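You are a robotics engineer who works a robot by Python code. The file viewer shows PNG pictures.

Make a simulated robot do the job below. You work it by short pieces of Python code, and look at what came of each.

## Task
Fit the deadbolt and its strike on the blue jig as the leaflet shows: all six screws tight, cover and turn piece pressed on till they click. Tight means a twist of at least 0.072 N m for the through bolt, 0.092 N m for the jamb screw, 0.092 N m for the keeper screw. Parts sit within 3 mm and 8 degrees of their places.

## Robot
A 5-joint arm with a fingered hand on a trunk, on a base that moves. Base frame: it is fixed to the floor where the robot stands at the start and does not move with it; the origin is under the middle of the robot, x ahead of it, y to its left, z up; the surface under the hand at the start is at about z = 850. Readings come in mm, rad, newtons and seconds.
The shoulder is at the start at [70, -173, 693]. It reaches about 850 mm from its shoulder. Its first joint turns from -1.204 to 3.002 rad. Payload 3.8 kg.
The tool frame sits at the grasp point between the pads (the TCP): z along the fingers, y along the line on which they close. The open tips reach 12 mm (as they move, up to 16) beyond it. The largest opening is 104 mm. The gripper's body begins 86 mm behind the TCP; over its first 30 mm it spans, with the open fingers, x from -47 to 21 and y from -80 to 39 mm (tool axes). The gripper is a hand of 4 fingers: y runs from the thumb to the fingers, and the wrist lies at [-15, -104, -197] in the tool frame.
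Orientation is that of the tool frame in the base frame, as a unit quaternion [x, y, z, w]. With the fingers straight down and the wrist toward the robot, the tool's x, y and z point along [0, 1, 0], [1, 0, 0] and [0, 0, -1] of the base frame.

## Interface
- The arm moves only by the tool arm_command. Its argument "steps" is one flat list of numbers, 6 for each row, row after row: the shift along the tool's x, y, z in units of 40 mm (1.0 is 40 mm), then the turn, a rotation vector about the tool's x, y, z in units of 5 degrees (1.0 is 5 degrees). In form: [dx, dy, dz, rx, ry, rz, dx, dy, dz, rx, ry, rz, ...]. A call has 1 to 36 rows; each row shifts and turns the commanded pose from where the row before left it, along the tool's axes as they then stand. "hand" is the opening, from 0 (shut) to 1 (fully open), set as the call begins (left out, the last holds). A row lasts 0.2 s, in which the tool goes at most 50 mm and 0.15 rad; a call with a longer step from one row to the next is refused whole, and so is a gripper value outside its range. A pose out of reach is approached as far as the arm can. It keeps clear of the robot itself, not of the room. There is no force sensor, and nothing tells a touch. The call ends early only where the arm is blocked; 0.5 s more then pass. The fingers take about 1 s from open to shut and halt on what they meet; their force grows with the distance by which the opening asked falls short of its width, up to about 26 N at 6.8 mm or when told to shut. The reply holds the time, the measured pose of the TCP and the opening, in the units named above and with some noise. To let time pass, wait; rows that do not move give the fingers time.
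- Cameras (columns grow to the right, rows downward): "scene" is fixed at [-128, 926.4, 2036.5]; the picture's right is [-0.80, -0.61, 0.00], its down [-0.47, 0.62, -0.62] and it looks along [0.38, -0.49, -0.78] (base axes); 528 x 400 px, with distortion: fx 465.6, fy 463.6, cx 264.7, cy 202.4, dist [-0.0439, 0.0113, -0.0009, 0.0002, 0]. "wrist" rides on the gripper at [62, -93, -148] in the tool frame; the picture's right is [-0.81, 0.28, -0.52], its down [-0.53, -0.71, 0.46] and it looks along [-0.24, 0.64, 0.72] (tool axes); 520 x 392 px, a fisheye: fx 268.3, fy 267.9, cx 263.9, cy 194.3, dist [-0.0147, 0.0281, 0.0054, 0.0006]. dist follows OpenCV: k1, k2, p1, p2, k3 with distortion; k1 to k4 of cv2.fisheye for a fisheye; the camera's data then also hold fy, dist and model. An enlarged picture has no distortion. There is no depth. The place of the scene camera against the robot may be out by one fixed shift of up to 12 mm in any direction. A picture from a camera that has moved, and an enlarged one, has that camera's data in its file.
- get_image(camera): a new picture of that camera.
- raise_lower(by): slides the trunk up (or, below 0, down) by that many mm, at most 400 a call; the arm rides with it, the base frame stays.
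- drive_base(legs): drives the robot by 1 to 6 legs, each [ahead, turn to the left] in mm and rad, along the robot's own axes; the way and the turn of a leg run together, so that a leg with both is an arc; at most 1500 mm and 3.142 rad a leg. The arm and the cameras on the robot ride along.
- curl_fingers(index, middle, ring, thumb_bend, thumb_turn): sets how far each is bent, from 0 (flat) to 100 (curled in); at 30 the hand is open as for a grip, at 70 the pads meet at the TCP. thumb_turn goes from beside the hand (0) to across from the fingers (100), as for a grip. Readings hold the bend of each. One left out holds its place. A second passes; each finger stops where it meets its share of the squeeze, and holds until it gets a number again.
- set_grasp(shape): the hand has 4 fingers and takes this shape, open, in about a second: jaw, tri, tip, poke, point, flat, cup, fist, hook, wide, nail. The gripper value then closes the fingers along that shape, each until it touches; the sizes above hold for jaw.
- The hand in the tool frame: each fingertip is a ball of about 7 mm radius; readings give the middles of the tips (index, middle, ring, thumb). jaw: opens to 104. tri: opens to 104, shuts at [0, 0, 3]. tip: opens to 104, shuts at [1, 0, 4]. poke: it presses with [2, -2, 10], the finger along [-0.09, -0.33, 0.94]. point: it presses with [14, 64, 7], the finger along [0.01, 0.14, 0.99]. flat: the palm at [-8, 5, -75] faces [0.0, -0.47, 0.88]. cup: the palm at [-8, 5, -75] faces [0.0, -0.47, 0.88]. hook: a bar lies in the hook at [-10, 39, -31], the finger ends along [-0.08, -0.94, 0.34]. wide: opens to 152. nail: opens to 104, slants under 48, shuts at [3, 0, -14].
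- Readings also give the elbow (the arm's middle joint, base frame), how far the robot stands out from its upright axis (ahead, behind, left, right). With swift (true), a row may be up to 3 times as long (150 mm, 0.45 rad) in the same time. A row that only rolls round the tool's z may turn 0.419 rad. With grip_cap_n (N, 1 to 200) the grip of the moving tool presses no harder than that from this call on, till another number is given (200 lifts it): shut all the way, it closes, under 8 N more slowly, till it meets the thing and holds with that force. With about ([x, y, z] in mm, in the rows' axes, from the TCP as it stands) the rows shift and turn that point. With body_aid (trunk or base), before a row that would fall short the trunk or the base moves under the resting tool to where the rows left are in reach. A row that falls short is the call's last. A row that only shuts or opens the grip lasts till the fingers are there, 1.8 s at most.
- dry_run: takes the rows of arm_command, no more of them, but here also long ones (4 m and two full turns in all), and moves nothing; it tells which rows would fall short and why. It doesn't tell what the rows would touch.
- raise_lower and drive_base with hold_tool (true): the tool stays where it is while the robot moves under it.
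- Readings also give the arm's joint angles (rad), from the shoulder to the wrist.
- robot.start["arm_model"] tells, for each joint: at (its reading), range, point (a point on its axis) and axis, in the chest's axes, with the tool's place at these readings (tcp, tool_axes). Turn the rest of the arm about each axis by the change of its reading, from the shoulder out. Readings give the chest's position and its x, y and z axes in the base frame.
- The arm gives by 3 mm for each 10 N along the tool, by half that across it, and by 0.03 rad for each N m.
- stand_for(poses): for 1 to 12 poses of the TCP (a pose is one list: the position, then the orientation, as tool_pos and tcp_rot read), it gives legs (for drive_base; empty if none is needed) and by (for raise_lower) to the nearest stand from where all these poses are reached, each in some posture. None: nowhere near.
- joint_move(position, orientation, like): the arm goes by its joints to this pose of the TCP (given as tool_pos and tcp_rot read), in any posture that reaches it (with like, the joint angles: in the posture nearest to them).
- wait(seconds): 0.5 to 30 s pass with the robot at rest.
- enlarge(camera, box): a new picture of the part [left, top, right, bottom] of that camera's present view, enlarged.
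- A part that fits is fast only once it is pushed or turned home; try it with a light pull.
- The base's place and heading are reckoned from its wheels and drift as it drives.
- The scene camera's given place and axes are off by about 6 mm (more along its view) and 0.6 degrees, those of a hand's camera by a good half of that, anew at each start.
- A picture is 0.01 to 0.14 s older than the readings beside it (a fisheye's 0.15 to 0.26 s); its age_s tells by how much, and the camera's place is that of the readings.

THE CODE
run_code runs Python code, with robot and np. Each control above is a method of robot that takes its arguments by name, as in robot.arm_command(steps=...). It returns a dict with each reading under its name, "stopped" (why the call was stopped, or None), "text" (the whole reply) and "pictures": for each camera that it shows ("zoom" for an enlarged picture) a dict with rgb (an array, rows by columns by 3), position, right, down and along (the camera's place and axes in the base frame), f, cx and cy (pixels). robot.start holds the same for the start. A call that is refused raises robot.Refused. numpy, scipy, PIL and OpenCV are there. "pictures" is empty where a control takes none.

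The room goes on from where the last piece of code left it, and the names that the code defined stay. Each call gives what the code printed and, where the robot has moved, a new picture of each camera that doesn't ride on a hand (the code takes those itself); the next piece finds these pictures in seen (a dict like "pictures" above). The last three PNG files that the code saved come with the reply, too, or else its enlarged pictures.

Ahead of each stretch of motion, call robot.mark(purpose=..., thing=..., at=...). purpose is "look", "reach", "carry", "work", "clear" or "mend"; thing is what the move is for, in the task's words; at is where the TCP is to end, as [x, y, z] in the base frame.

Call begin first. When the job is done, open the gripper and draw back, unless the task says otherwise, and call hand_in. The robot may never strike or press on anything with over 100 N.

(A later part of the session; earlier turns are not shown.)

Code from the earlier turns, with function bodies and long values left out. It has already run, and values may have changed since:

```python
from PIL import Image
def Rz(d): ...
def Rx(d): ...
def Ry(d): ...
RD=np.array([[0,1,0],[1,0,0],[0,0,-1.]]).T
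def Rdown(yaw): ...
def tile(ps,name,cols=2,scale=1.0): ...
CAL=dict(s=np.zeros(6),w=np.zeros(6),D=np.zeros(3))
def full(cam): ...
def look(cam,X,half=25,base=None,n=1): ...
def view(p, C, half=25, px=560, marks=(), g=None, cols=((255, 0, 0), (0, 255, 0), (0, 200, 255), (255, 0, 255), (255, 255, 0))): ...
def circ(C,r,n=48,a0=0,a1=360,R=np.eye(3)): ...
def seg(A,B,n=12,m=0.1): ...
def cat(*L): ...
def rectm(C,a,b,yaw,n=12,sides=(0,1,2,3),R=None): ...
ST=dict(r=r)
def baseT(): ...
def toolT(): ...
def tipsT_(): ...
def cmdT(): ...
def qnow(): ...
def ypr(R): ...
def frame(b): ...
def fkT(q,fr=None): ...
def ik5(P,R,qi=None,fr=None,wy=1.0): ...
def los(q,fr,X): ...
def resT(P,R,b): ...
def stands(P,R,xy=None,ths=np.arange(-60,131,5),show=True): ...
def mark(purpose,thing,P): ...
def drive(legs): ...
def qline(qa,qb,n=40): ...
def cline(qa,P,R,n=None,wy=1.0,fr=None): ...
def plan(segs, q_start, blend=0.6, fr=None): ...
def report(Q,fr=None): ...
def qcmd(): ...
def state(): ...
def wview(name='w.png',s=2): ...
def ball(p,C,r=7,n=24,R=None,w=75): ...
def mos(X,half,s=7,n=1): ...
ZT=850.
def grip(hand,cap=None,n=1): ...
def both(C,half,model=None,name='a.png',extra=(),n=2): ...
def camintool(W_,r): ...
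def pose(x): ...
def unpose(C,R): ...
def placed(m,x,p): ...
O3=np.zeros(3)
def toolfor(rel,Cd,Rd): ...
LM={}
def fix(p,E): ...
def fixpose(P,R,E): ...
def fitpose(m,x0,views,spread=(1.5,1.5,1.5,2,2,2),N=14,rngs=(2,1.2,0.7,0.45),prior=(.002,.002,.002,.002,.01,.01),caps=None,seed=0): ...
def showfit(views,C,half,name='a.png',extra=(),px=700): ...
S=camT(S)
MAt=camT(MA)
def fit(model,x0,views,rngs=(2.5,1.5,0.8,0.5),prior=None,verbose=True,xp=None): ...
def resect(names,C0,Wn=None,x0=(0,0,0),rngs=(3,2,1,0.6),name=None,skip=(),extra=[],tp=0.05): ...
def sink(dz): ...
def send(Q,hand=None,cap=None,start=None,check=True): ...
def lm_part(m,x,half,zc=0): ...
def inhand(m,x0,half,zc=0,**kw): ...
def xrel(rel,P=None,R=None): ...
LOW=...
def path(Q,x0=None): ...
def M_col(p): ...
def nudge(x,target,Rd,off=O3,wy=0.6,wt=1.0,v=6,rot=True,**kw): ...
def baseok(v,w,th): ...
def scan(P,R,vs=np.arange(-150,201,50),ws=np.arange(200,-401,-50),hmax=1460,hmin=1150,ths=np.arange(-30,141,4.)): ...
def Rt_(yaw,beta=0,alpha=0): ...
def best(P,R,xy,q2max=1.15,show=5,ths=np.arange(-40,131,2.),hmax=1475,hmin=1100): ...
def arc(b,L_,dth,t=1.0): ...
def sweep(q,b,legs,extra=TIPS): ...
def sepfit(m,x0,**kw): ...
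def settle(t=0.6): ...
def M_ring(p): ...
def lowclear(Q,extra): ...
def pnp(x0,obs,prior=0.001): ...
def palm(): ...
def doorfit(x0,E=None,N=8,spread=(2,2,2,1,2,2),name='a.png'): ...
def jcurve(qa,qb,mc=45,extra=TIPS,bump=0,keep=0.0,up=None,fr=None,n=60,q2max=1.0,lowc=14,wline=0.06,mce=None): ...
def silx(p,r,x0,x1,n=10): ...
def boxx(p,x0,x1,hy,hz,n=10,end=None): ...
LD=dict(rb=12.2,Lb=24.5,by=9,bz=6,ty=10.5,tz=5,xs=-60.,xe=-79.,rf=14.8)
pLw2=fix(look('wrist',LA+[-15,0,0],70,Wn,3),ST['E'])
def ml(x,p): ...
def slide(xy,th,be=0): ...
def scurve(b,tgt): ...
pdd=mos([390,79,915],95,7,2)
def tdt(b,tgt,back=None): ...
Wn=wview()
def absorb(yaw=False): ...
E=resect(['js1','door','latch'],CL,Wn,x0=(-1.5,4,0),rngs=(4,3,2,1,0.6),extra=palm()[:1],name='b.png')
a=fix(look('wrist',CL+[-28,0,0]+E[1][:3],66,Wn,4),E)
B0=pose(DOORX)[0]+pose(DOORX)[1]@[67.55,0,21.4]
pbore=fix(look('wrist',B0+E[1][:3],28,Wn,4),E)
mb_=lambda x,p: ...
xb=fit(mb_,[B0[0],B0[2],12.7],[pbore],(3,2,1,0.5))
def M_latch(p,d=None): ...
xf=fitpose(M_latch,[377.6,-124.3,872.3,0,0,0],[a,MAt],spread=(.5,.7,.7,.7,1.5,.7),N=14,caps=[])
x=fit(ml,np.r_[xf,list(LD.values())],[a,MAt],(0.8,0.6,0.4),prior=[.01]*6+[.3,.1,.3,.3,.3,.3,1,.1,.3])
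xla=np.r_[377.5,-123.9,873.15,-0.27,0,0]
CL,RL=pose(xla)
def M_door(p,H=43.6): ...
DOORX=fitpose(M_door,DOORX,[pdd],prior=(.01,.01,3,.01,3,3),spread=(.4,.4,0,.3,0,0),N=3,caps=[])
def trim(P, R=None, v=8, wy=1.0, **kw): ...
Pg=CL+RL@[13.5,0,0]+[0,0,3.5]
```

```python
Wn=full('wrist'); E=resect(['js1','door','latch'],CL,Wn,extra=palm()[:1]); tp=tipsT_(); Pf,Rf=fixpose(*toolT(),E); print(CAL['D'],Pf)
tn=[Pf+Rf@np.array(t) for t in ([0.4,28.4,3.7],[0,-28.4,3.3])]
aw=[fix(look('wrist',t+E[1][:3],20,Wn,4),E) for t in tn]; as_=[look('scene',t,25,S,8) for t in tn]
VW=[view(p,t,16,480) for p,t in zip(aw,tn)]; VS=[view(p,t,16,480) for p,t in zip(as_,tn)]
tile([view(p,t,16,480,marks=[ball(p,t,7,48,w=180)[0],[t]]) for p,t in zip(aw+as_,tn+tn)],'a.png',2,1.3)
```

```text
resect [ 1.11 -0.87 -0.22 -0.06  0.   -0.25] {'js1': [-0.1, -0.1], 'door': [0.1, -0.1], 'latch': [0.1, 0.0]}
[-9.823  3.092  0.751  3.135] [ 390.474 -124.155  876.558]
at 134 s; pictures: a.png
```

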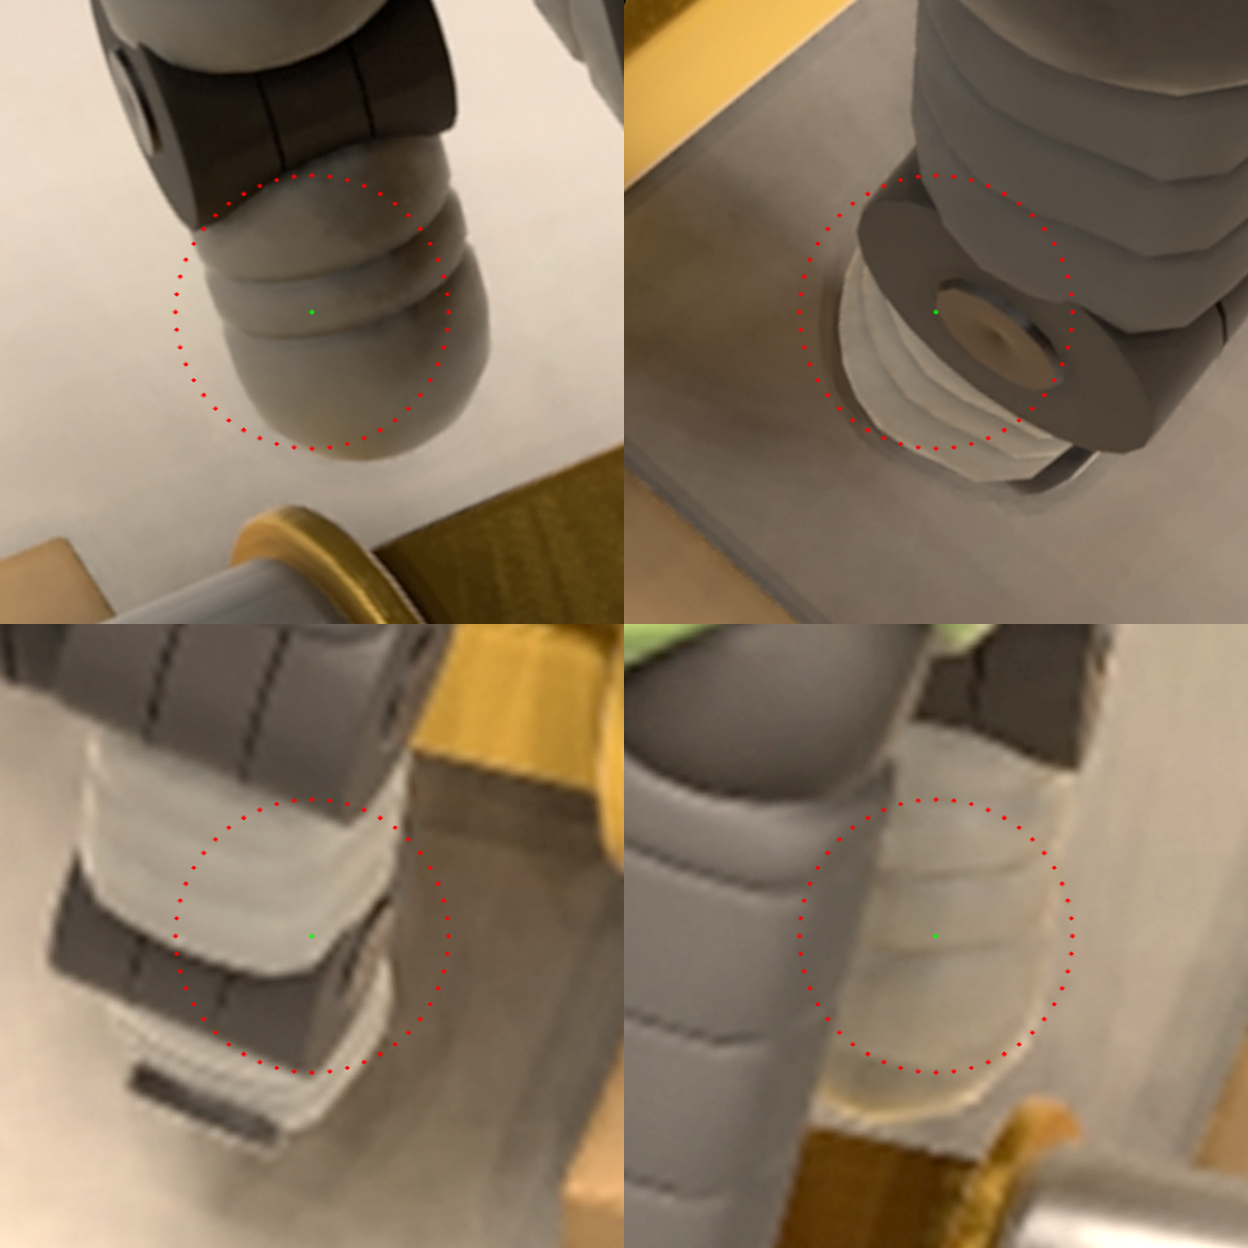

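```python
ST['E']=E; absorb()
dt=np.array([2.3,-0.2,-3.6]); Rct=camintool(Wn,ST['r'])[1]; CAL['w'][:3]+=Rct.T@dt
sh=-toolT()[1]@dt; CAL['D'][[0,1,3]]+=sh; ST['cmd']=(ST['cmd'][0]+sh,ST['cmd'][1]); print(CAL); state()
sink(toolT()[0][2]-Pg[2])
def pinch(width,under=6.8,n=5,cap=None):
    r=grip(max(width-under,0)/104.,cap=cap,n=n); return r
pinch(18,7.5,cap=200); settle()
E=resect(['js1','door'],CL,extra=palm()[:1]); ST['E']=E
a=fix(look('wrist',CL+[-28,0,0],66,None,3),E); b=mos(CL+[-28,0,0],62,8,2); xw=fitpose(M_latch,xla,[a,b],spread=(.5,1,.5,1,3,1),N=8); showfit([a,b],CL+[-22,0,0],60,px=840)
```

```text
{'s': array([ -6.271,  -0.022, -12.081,   0.411,   0.547,  -0.383]), 'w': array([ 0.205, -5.86 , -3.958,  0.007, -0.094,  0.018]), 'D': array([-8.602,  4.149,  0.751, -0.22 ])}
t 134.2 tool [ 392.81 -124.02  872.98] ypr [89.08  0.5   0.41] gap 42.7 base [ -24.23 -239.99   84.44 1466.98]
t 134.9 tool [ 393.85 -122.9   877.28] ypr [88.96  0.62  0.39] gap 42.7 base [ -25.38 -240.68   84.44 1471.08]
t 137.0 tool [ 394.02 -123.04  877.08] ypr [88.96  0.62  0.39] gap 14.8 base [ -25.07 -240.64   84.44 1470.88]
[[0.6, 13.6, 4.8], [-8.3, -3.0, -58.3], [-25.0, -5.0, -65.0], [0.3, -14.8, 3.2]] [65.0, 100.0, 100.0, 64.0, 100.0]
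resect [ 0.06 -0.16  0.43 -0.06  0.06 -0.14] {'js1': [-0.1, 0.0], 'door': [0.0, -0.0]}
  score 0.738 [ 377.02 -124.32  873.9     1.38   -0.85   -0.35]
  score 0.738 [ 377.   -124.32  873.9     1.38   -0.77   -0.39]
  score 0.737 [ 377.   -124.33  873.92    1.36   -0.73   -0.37]
at 138 s; pictures: scene, a.png
```

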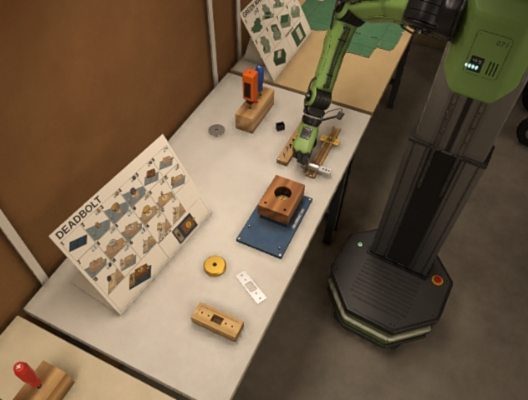

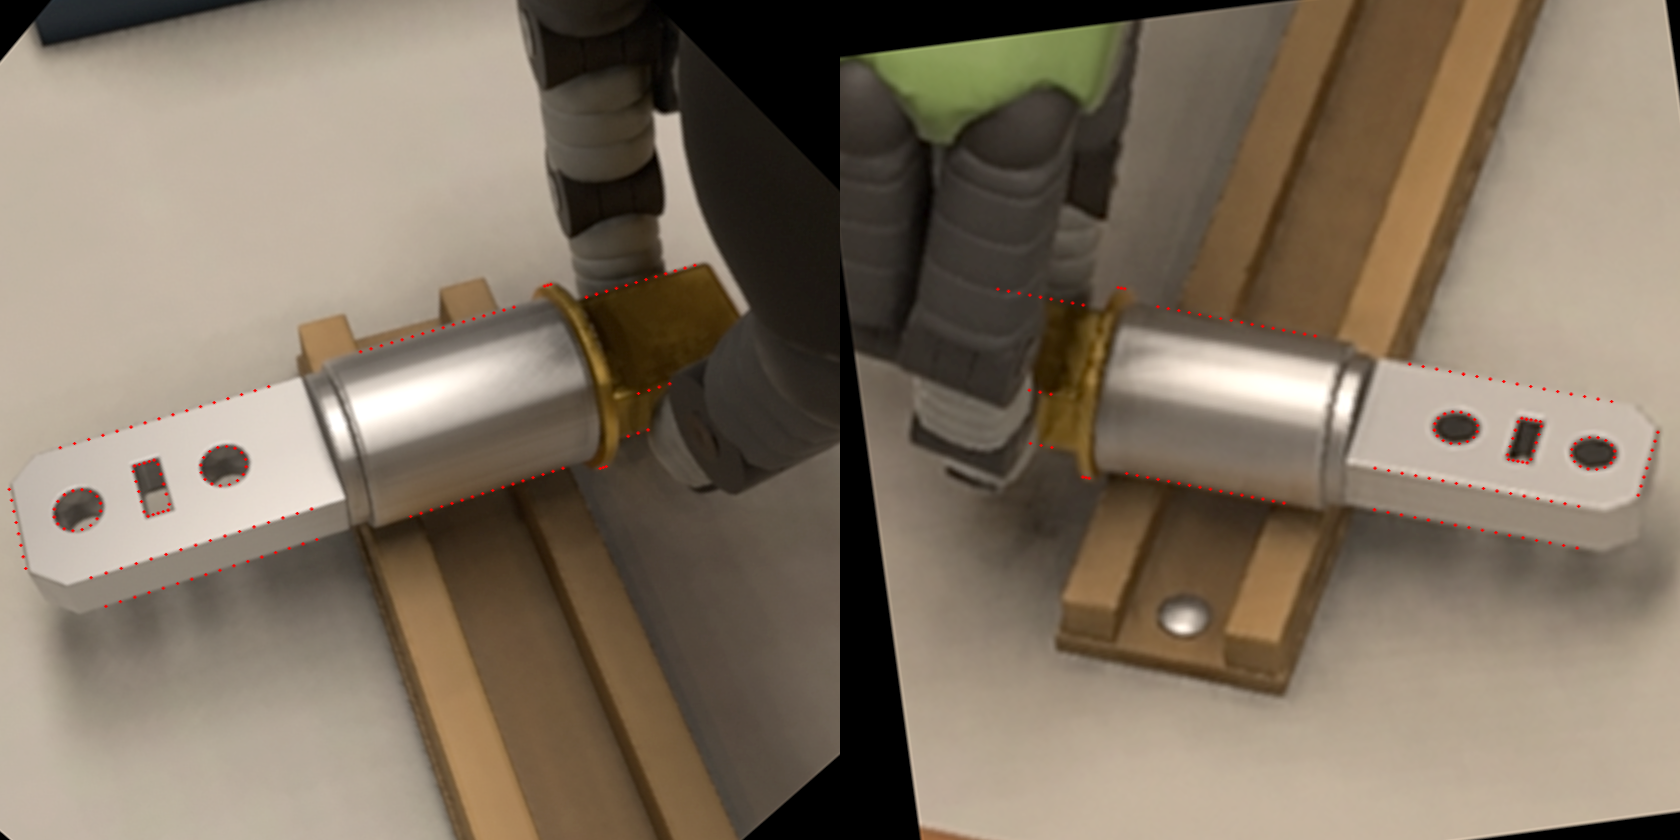

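```python
def latchfit(xp,names=['js1','door'],C=None,half=60,N=8,spread=(.7,1,1,1,3,3),name='a.png',views=2,**kw):
    C0,R0_=pose(xp); C=C0+R0_@[-25,0,0] if C is None else C
    E=resect(names,C,x0=ST['E'][1][:3],extra=palm()[:1]); ST['E']=E
    a=fix(look('wrist',C+E[1][:3],half*1.1,None,3),E); b=mos(C,half,8,2); ST['views']=[a,b]
    x=fitpose(kw.pop('m',M_latch),xp,[a,b][:views],spread=spread,N=N,**kw); showfit([a,b],C,half,name,px=840); return x
mark('carry','latch',[390,0,912]); sink(-10); settle(1.0)
xw=latchfit(xw+[0,0,9,0,0,-2],rngs=(4,2.5,1.5,0.8,0.5))
```

```text
t 138.4 tool [ 393.75 -124.41  888.08] ypr [89.08  0.59  0.17] gap 14.3 base [ -23.5  -240.44   84.44 1477.98]
resect [-1.31  1.44  0.47 -0.04  0.12 -0.17] {'js1': [-0.0, 0.0], 'door': [0.0, -0.0]}
  score 0.325 [ 375.5  -124.07  879.83    2.09   -0.29   -6.4 ]
  score 0.319 [ 375.51 -124.1   879.87    2.18   -0.3    -6.14]
  score 0.311 [ 375.53 -124.11  879.92    2.33   -0.49   -5.94]
at 139 s; pictures: scene, a.png
```

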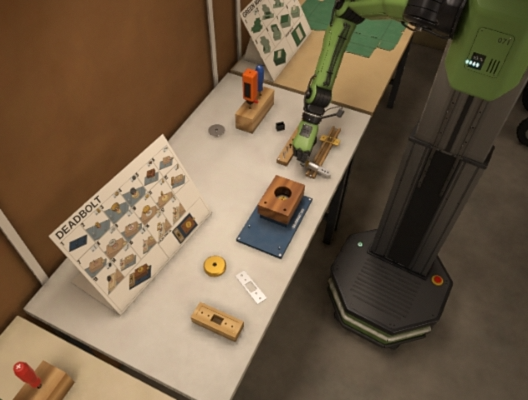

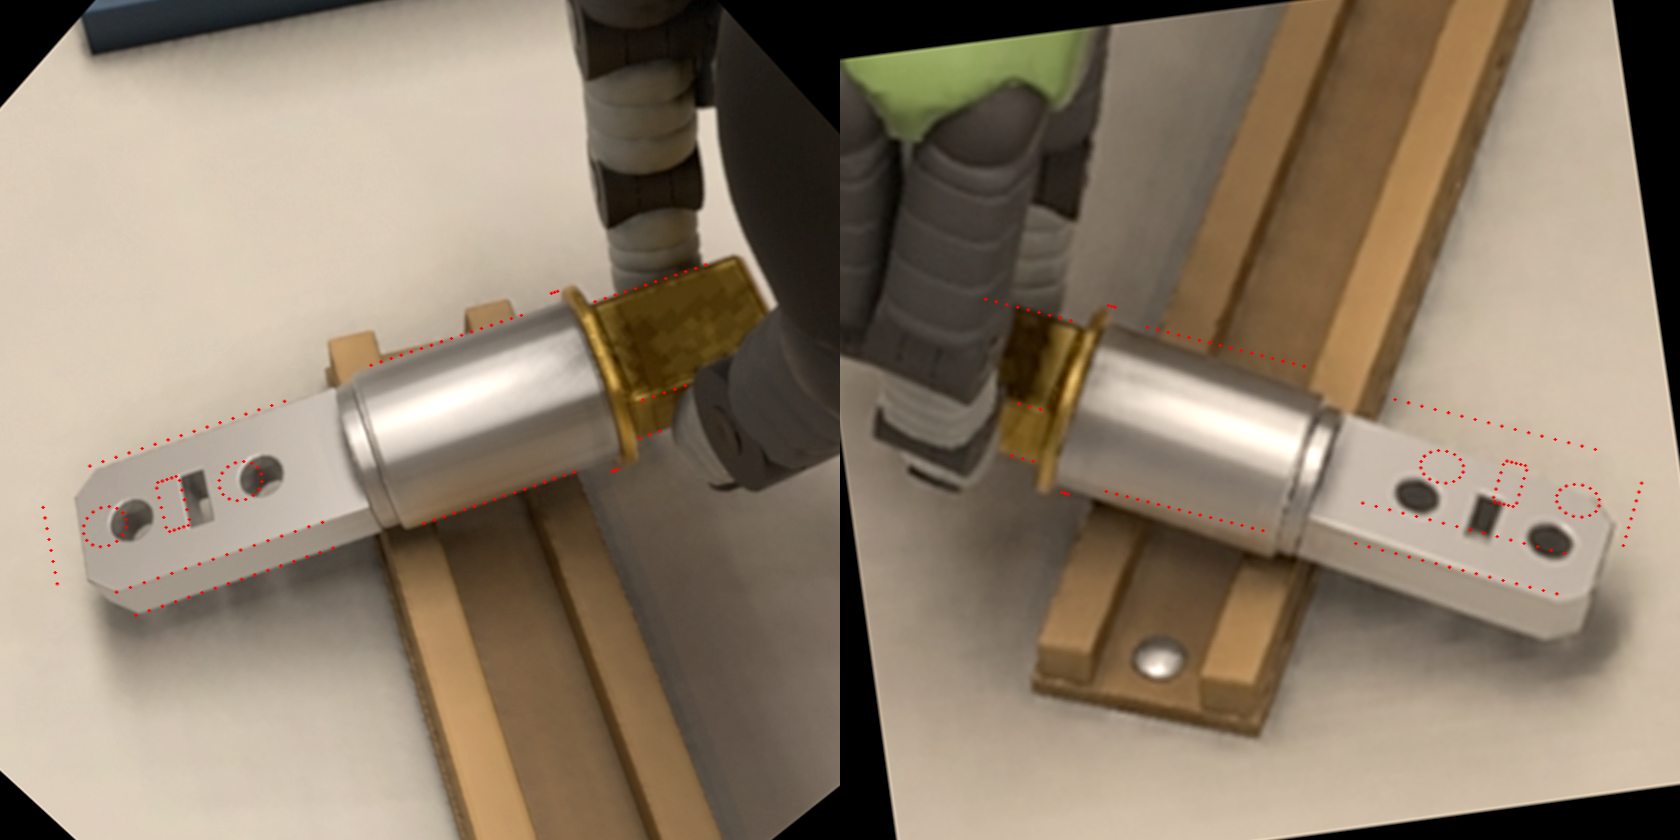

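```python
mark('mend','latch',[361.5,-124,877]); sink(10.5); grip(0.40,n=3)
xw=latchfit(xla,N=8,spread=(1,1,.3,1.5,3,.3)); absorb(); state()
```

```text
t 140.3 tool [ 393.88 -122.7   877.58] ypr [89.42  0.53  0.64] gap 13.9 base [ -24.62 -240.43   84.43 1469.18]
t 142.0 tool [ 393.53 -122.94  877.08] ypr [89.31  0.64  0.62] gap 40.1 base [ -24.5  -240.35   84.44 1469.28]
[[0.5, 27.2, 3.2], [-8.4, -4.0, -46.4], [-24.7, -7.3, -55.3], [0.5, -28.7, 3.2]] [53.0, 93.0, 95.0, 54.0, 100.0]
resect [-0.55  0.2   0.2  -0.02  0.05 -0.21] {'js1': [-0.0, 0.1], 'door': [0.0, -0.1]}
  score 0.762 [ 377.44 -123.64  873.38    0.47   -0.36   -0.1 ]
  score 0.762 [ 377.43 -123.67  873.43    0.45   -0.39   -0.15]
  score 0.761 [ 377.46 -123.63  873.38    0.5    -0.54   -0.11]
t 142.0 tool [ 394.09 -123.14  876.88] ypr [89.31  0.64  0.62] gap 40.1 base [ -23.95 -240.55   84.44 1469.08]
at 142 s; pictures: scene, a.png
```

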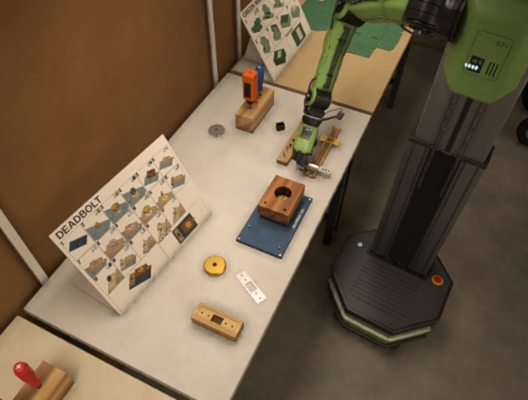

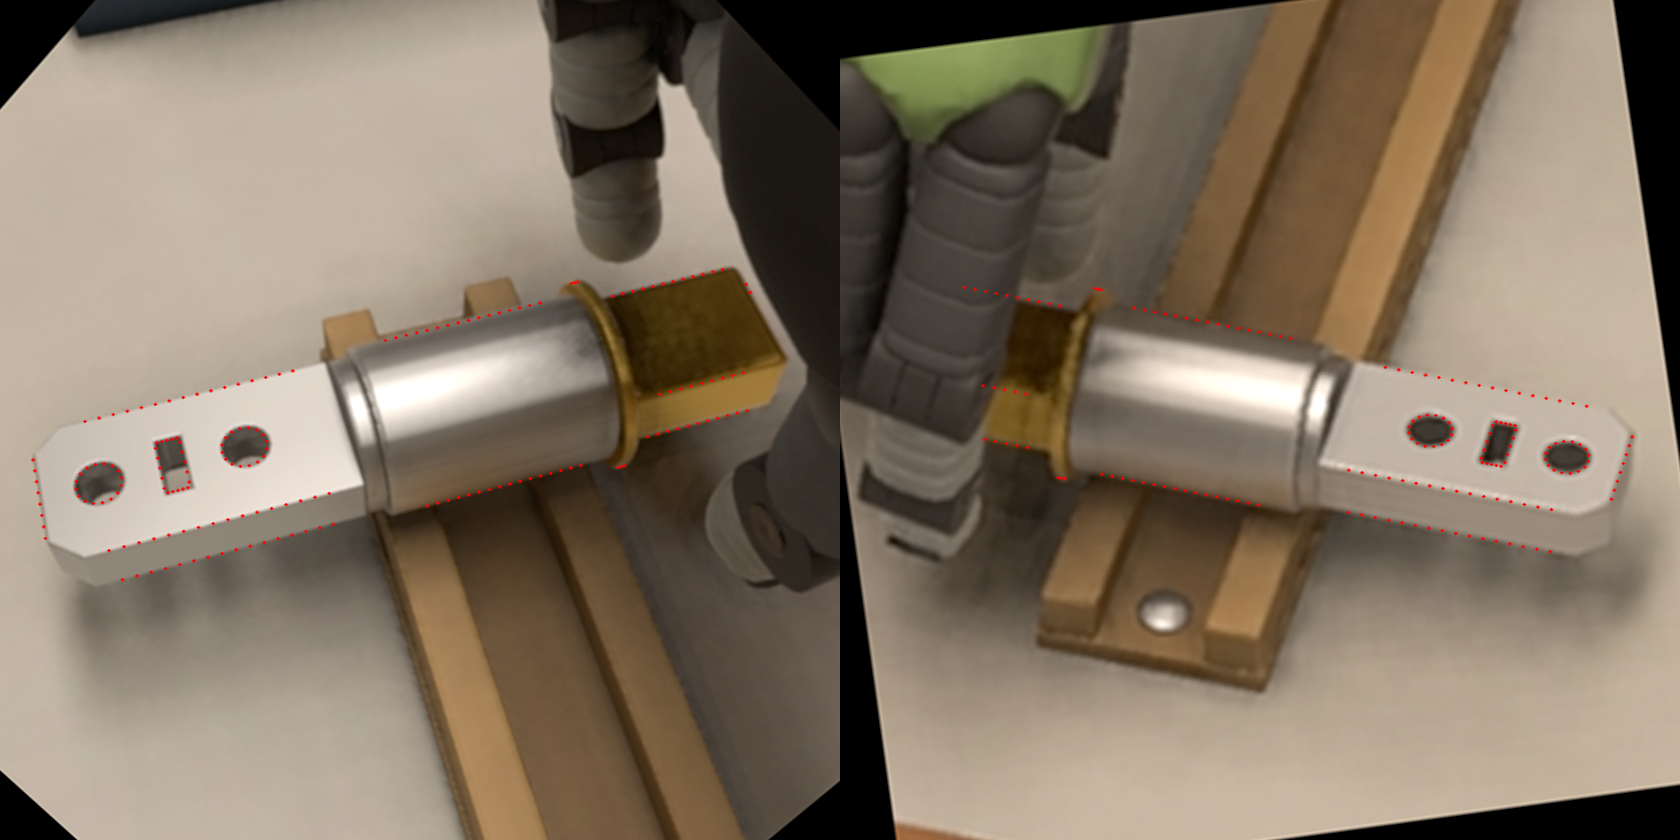

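```python
xla=xw.copy(); CL,RL=pose(xla); Pg=CL+RL@[-16.5,0,0]+[0,0.4,3.6]
trim(Pg,Rdown(90),v=14,wy=0.5); settle(0.5)
E=resect(['js1','door'],CL,extra=palm()[:1]); Pf=fixpose(*toolT(),E)[0]; print(Pf,Pg)
if np.abs(Pf-Pg)[1:].max()<1.3:
    pinch(24.2,7.5); mark('carry','latch',[390,-15,912]); sink(-10); settle(0.8)
    xw=latchfit(xla+[0,0,10,0,0,0],rngs=(4,2.5,1.5,0.8,0.5))
```

```text
trim [-33.15  -0.23   0.06] [89.1   0.3   0.32]
t 143.2 tool [ 361.91 -125.    876.38] ypr [88.85  0.16  0.44] gap 40.1 base [ -23.97 -240.65   84.44 1469.08]
resect [-0.64  0.46 -1.09 -0.12  0.1  -0.21] {'js1': [-0.0, 0.0], 'door': [-0.0, 0.1]}
[ 362.628 -125.639  877.542] [ 360.937 -123.374  876.946]
at 144 s; pictures: scene, 1238_zoom.png, 1239_zoom.png, 1240_zoom.png
```

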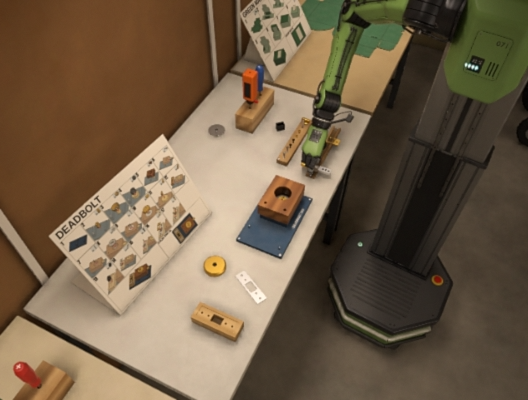

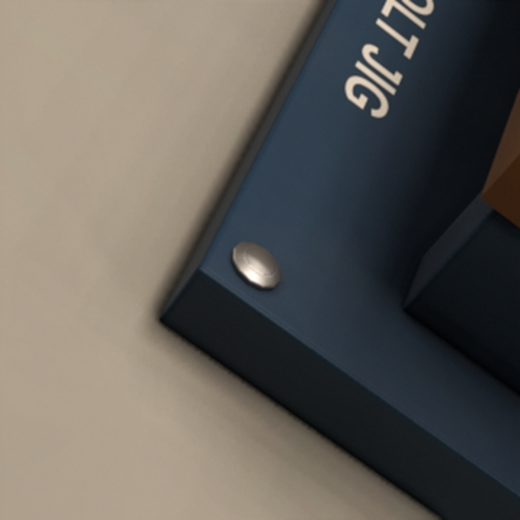

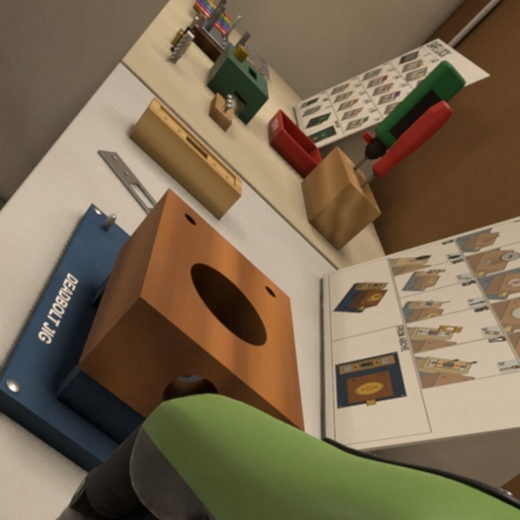

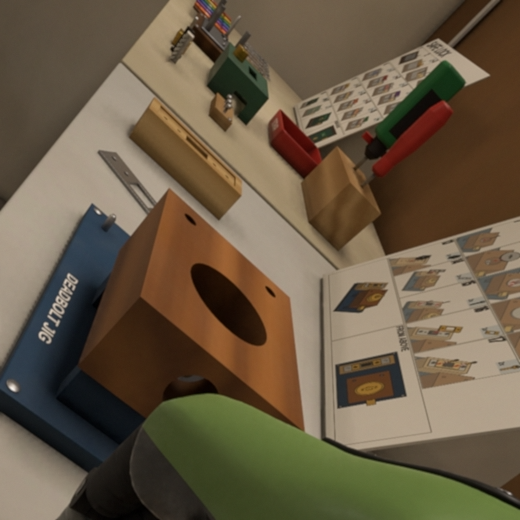

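```python
ST['E']=E; absorb(); trim(Pg,None,v=5); settle(0.5)
LM['latch']=dict(C=CL+[-28,0,0],half=58,m=lambda p:placed(M_latch,xla,p))
E=resect(['js1','door','latch'],CL,extra=palm()[:1]); ST['E']=E; Pf=fixpose(*toolT(),E)[0]; print(Pf,Pg)
pinch(24.2,7.5); mark('carry','latch',[390,-15,912]); sink(-10); settle(0.8)
xw=latchfit(xla+[0,0,10,0,0,0],rngs=(4,2.5,1.5,0.8,0.5))
```

```text
trim [-1.69  2.2  -0.63] [88.97  0.48  0.5 ]
t 144.3 tool [ 360.06 -124.15  876.77] ypr [88.96  0.52  0.52] gap 40.1 base [ -23.3  -241.01   84.44 1470.17]
resect [ 0.94  0.73  0.76 -0.02  0.17 -0.15] {'js1': [-0.1, 0.1], 'door': [0.1, -0.0], 'latch': [0.1, 0.0]}
[ 359.131 -124.828  875.953] [ 360.937 -123.374  876.946]
t 146.9 tool [ 360.12 -123.85  877.07] ypr [88.96  0.52  0.52] gap 19.2 base [ -23.36 -241.3    84.44 1470.27]
[[0.2, 15.0, 4.4], [-8.6, -2.7, -57.7], [-25.6, -4.0, -66.4], [-0.3, -19.8, 2.4]] [63.0, 100.0, 100.0, 62.0, 100.0]
t 147.8 tool [ 360.11 -121.81  886.67] ypr [89.19  0.39  0.42] gap 20.2 base [ -23.74 -240.62   84.44 1477.97]
resect [ 0.03  0.98  0.46  0.02  0.11 -0.27] {'js1': [-0.0, 0.1], 'door': [-0.1, -0.1]}
  score 0.745 [ 377.4  -123.56  883.11   -2.04   -1.11   -0.83]
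  score 0.744 [ 377.4  -123.56  883.12   -2.03   -1.02   -0.89]
  score 0.743 [ 377.38 -123.65  882.99   -2.13   -1.02   -0.73]
at 149 s; pictures: scene, a.png
```

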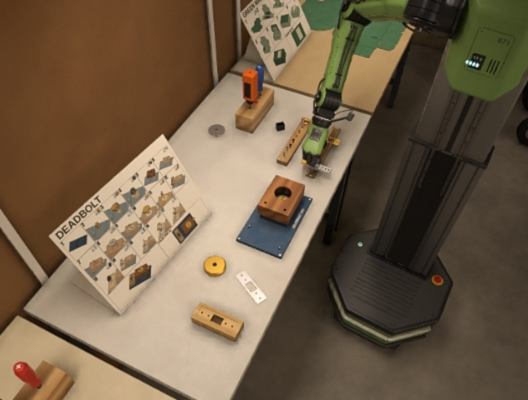

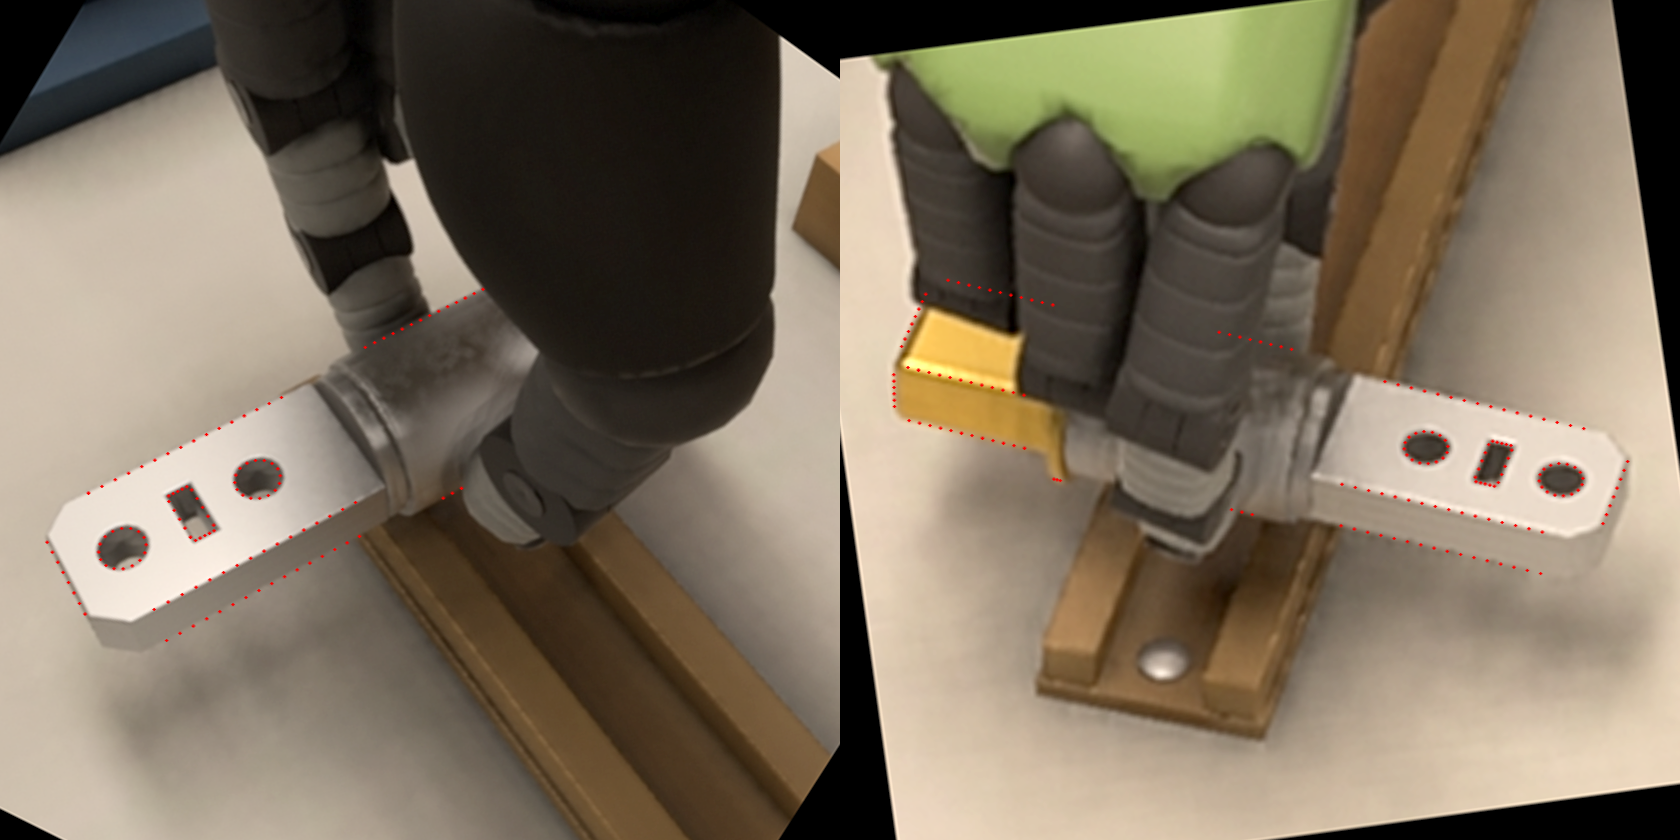

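```python
absorb(); qs=qcmd(); Pc,Rc0=ST['cmd']; C,R=pose(xw); rel=(Rc0.T@(C-Pc),Rc0.T@R); print(rel[0],unpose(O3,RD@rel[1]))
Cd_,Rd_=pose(DOORX); BORE=Cd_+Rd_@[67.55,0,21.8]; print(BORE); RLT=Rz(DOORX[3])
def latchat(s): return BORE+RLT@[s,0,0]     # s: how far the flange is still out
b=baseT()
for h in range(1330,1420,10):
    bb=b.copy(); bb[3]=h; o=[]
    for s_ in (90,78,60,45,28):
        P_,R_=toolfor(rel,latchat(s_),RLT); r_=resT(P_,R_,bb); o.append(None if r_ is None else round(float(np.degrees(r_[1])),2))
    print(h,o,None if r_ is None else r_[0].round(2))
```

```text
[-17.891   0.236   4.072] [  0.      0.      0.    -90.96   -0.37    1.643]
[390.974  12.274 908.876]
1330 [3.68, 3.09, 1.83, 0.52, -1.18] [-0.42  0.72  2.31 -1.91  1.75]
1340 [1.44, 0.93, -0.16, -1.33, -2.85] [-0.42  0.69  2.28 -1.88  1.74]
1350 [-0.62, -1.06, -2.02, -3.05, -4.42] [-0.43  0.66  2.26 -1.85  1.73]
1360 [-2.52, -2.9, -3.75, -4.67, -5.91] [-0.43  0.63  2.23 -1.82  1.72]
1370 [-4.28, -4.6, -5.36, -6.19, -7.3] [-0.43  0.6   2.2  -1.79  1.71]
1380 [-5.9, -6.19, -6.86, -7.61, -8.62] [-0.43  0.58  2.17 -1.75  1.7 ]
1390 [-7.4, -7.66, -8.26, -8.94, -9.86] [-0.43  0.55  2.14 -1.72  1.69]
1400 [-8.8, -9.03, -9.58, -10.19, -11.03] [-0.43  0.53  2.1  -1.69  1.68]
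1410 [-10.11, -10.31, -10.8, -11.36, -12.13] [-0.43  0.51  2.07 -1.66  1.67]
at 149 s; pictures: scene
```

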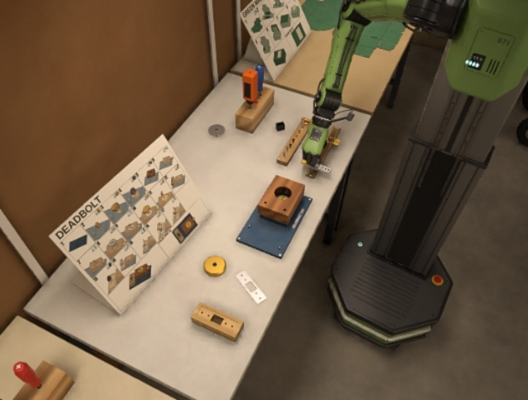

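```python
for th in (88,90,92,94,96,98):
    P_,R_=toolfor(rel,latchat(45),RLT); o=stands(P_,R_,ths=[th],show=False)
    if not o: continue
    bb,q=o[0]; print(th,round(bb[3]),[round(float(np.degrees(resT(*toolfor(rel,latchat(s_),RLT),bb)[1])),2) for s_ in (90,78,60,45,28)],q.round(2),los(q,frame(bb),latchat(0)))
```

```text
88 1362 [0.81, 0.84, 0.54, -0.0, -0.88] [-0.59  0.78  2.27 -1.78  1.94] 61
90 1376 [-0.16, 0.12, 0.21, -0.0, -0.51] [-0.64  0.79  2.23 -1.73  2.  ] 61
92 1389 [-0.98, -0.5, -0.08, -0.0, -0.18] [-0.68  0.8   2.19 -1.68  2.06] 61
94 1401 [-1.68, -1.03, -0.33, -0.0, 0.11] [-0.72  0.8   2.16 -1.64  2.11] 61
96 1412 [-2.27, -1.49, -0.55, -0.0, 0.37] [-0.76  0.8   2.12 -1.6   2.16] 61
98 1423 [-2.78, -1.88, -0.74, -0.0, 0.6] [-0.79  0.8   2.09 -1.56  2.21] 61
at 149 s; pictures: none, as the robot has not moved
```

```python
LOW.pop('latch',None); LOW['rack2']=([338,-340,ZT],[376,-85,864])
P_,R_=toolfor(rel,latchat(92),RLT); (bb,qf),=stands(P_,R_,ths=[90.5])
EXL=[tuple(rel[0]+rel[1]@[x_,0,0])+(14,) for x_ in (-68,-45,-20,15)]
up=cline(qs,Pc+[0,0,8],Rc0)
c=jcurve(up[-1],qf,40,extra=EXL,keep=40,up=rel[1][:,2],lowc=14,mce=18); Q=plan([(up,14),(c,34)],qs); report(Q)
print(np.array([xrel(rel,*fkT(q)) for q in Q]).round(1)); print(lowclear(Q[3:],EXL))
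mark('carry','latch',P_); send(Q); drive([[0,90.5-baseT()[2]]]); ST['cmd']=cmdT(); settle(0.5)
xp=xrel(rel); print(xp); Wn=wview()
xw=latchfit(xp,names=['js1','js2','door','pin1'],spread=(1.5,1.5,1.5,1.5,2,2),rngs=(4,2.5,1.5,0.8,0.5))
```

```text
th  90.5 h  1377 q [-0.86  0.89  2.29 -1.65  2.2 ] sens [0.23 0.04 0.19] (112, 'table') los 48
rows 19 clear (96, 'table') end [ 407.1 -106.6 1013.1] [-4.92  1.64  0.24] [-0.86  0.89  2.29 -1.65  2.2 ]
[[ 377.6 -121.7  891.7   -1.3   -2.1    0. ]
 [ 382.5 -101.6  902.4   -2.9   -2.3    0.1]
 [ 388.8  -84.2  912.9   -7.6   -3.4    0.6]
 [ 394.4  -75.6  919.8  -13.4   -4.6    1.3]
 [ 399.2  -71.1  925.3  -19.2   -5.5    2. ]
 [ 403.6  -68.8  930.4  -25.    -6.1    2.7]
 [ 407.5  -68.   935.5  -30.9   -6.5    3.3]
 [ 411.1  -68.2  940.6  -36.8   -6.5    3.8]
 [ 414.2  -69.4  945.9  -42.8   -6.3    4.1]
 [ 417.   -71.3  951.4  -48.8   -6.     4.4]
 [ 419.3  -74.1  957.2  -54.7   -5.4    4.4]
 [ 421.2  -77.6  963.2  -60.7   -4.7    4.3]
 [ 422.5  -81.8  969.5  -66.6   -3.9    3.9]
 [ 423.1  -86.9  976.2  -72.5   -3.     3.3]
 [ 422.8  -93.   983.2  -78.4   -2.1    2.6]
 [ 421.2 -100.4  990.8  -84.3   -1.2    1.6]
 [ 417.5 -109.3  998.6  -89.8   -0.5    0.7]
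 [ 411.7 -118.4 1005.6  -94.2   -0.1   -0. ]
 [ 405.9 -124.4 1008.9  -95.9    0.     0. ]]
21.4
t 152.8 tool [ 409.15 -106.24 1014.12] ypr [-4.93  1.26  0.23] gap 20.7 base [ -21.77 -243.32   84.44 1483.02]
base [ -21.627 -243.65    90.475 1483.015]
[ 392.403  -80.344 1010.443  -89.623   -0.036    0.3  ]
resect [ 0.68  0.14 -0.42 -0.02 -0.01  0.13] {'js1': [-0.0, -0.1], 'door': [0.0, 0.0]}
  score 0.596 [ 392.19  -79.75 1007.59  -86.33    0.35    0.62]
  score 0.594 [ 392.14  -79.67 1007.69  -86.34    0.35    0.38]
  score 0.557 [ 390.87  -79.77 1007.6   -87.59    0.34    1.19]
at 155 s; pictures: scene, w.png, a.png
```

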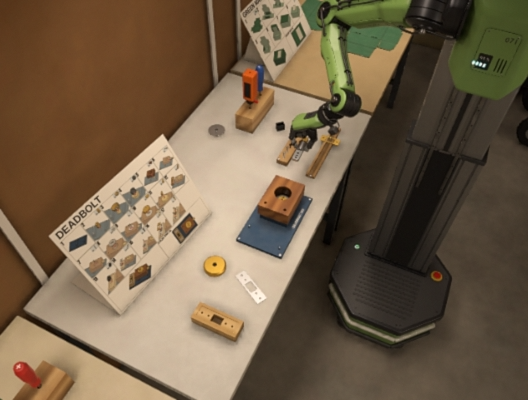

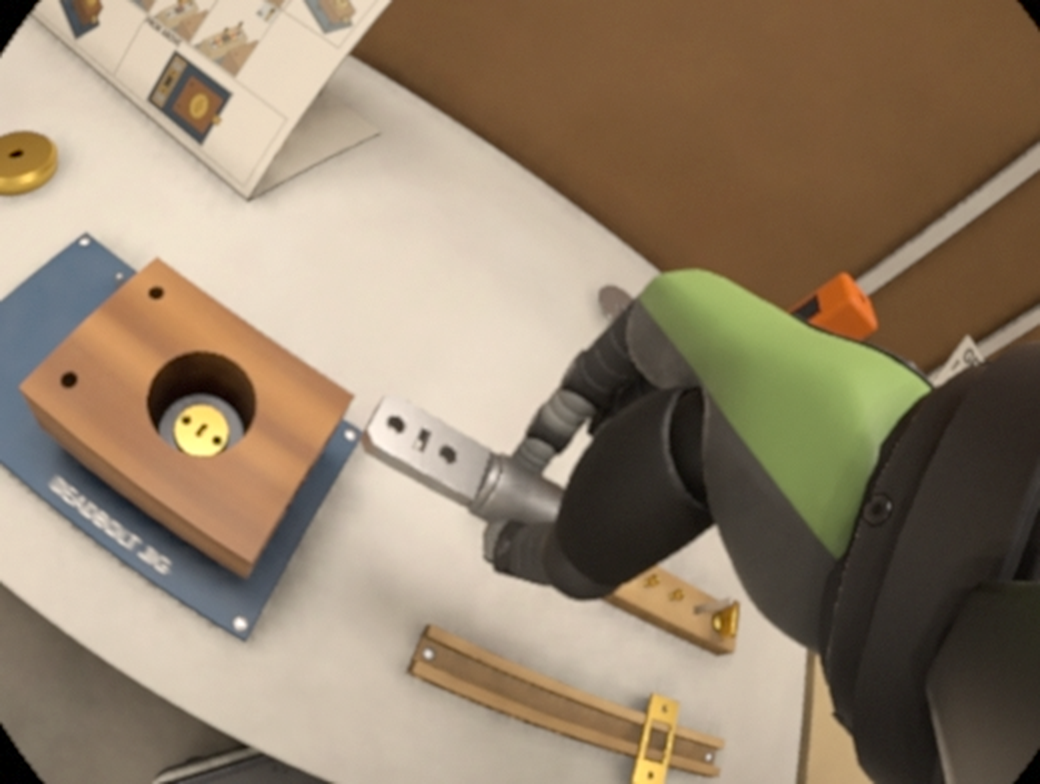

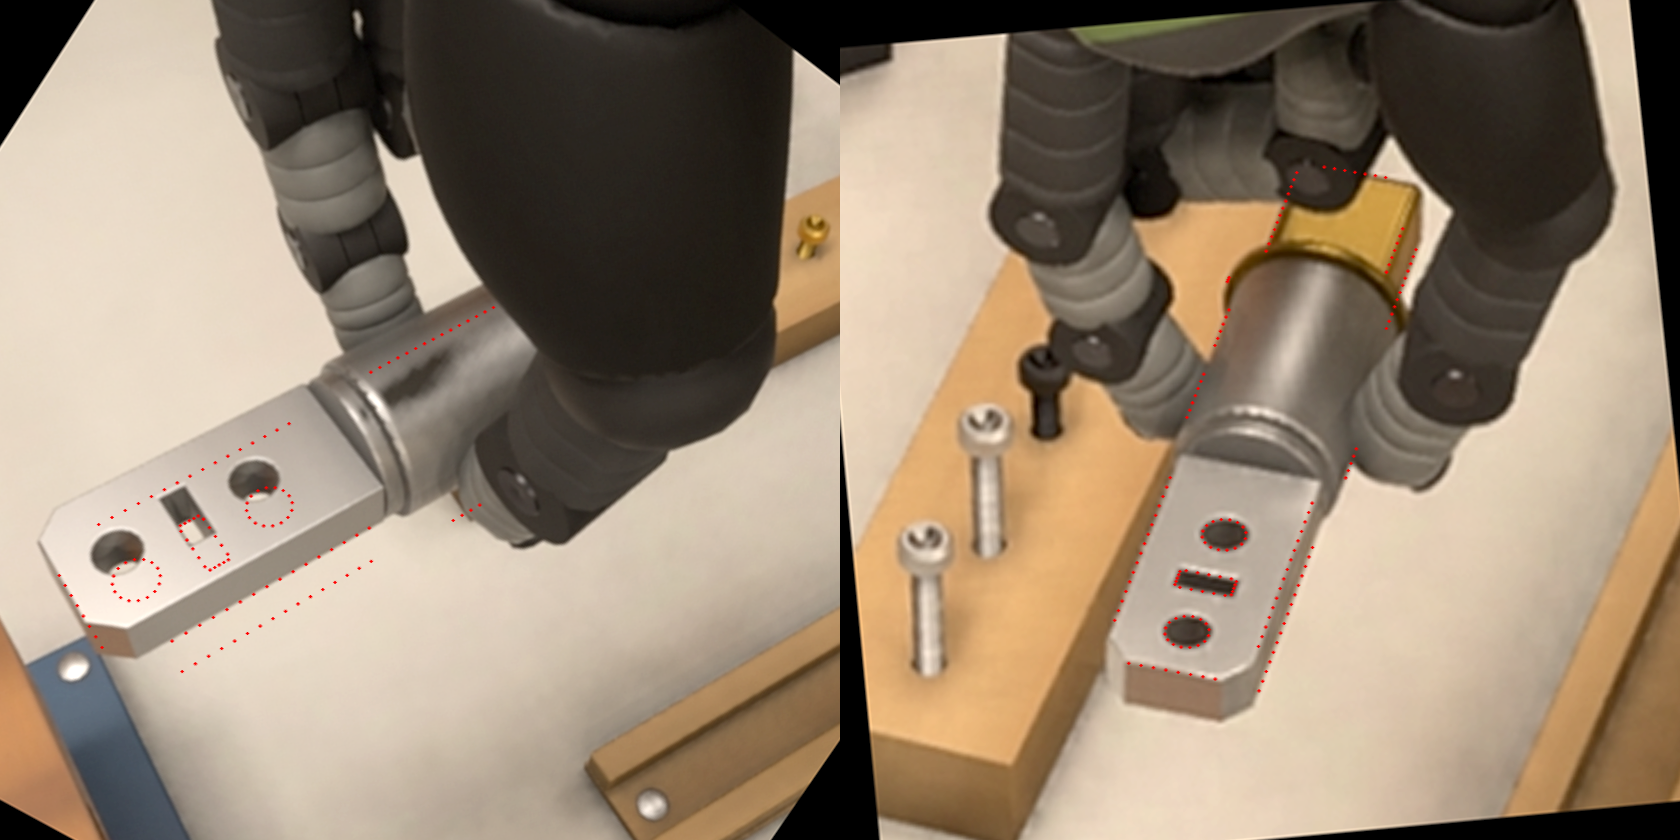

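```python
import inspect
print(state())
```

```text
t 154.9 tool [ 391.65  -62.49 1014.62] ypr [1.34 1.33 0.37] gap 19.2 base [ -21.67 -243.34   90.48 1483.02]
None
at 155 s; pictures: none, as the robot has not moved
```

```python
mark('carry','latch',[392,-61,912.5])
sink(101.0); settle(0.6)
xp=xrel(rel); print(xp.round(2))
xw=latchfit(xp,names=['js0','js1','js2','js3','door'],N=6,spread=(.5,.7,.7,1,2,2))
Wn=full('wrist'); Image.fromarray(Wn['rgb']).resize((1040,784),Image.LANCZOS).save('b.png')
```

```text
t 156.6 tool [391.42 -61.63 913.82] ypr [1.09 1.09 0.31] gap 19.0 base [ -24.04 -240.93   90.49 1384.92]
[392.19 -79.41 909.36 -89.87  -0.09   0.55]
resect [ 1.12 -0.32 -1.55  0.15 -0.01  0.14] {'js0': [-0.2, -0.2], 'js1': [-0.1, 0.1], 'js3': [-0.0, 0.0], 'door': [0.0, -0.1]}
  score 0.493 [389.81 -78.59 907.86 -90.03   0.38   0.28]
  score 0.490 [389.79 -78.56 907.9  -89.97   0.33   0.85]
  score 0.487 [389.45 -78.67 909.18 -90.31  -0.82   0.48]
at 157 s; pictures: scene, a.png, b.png
```

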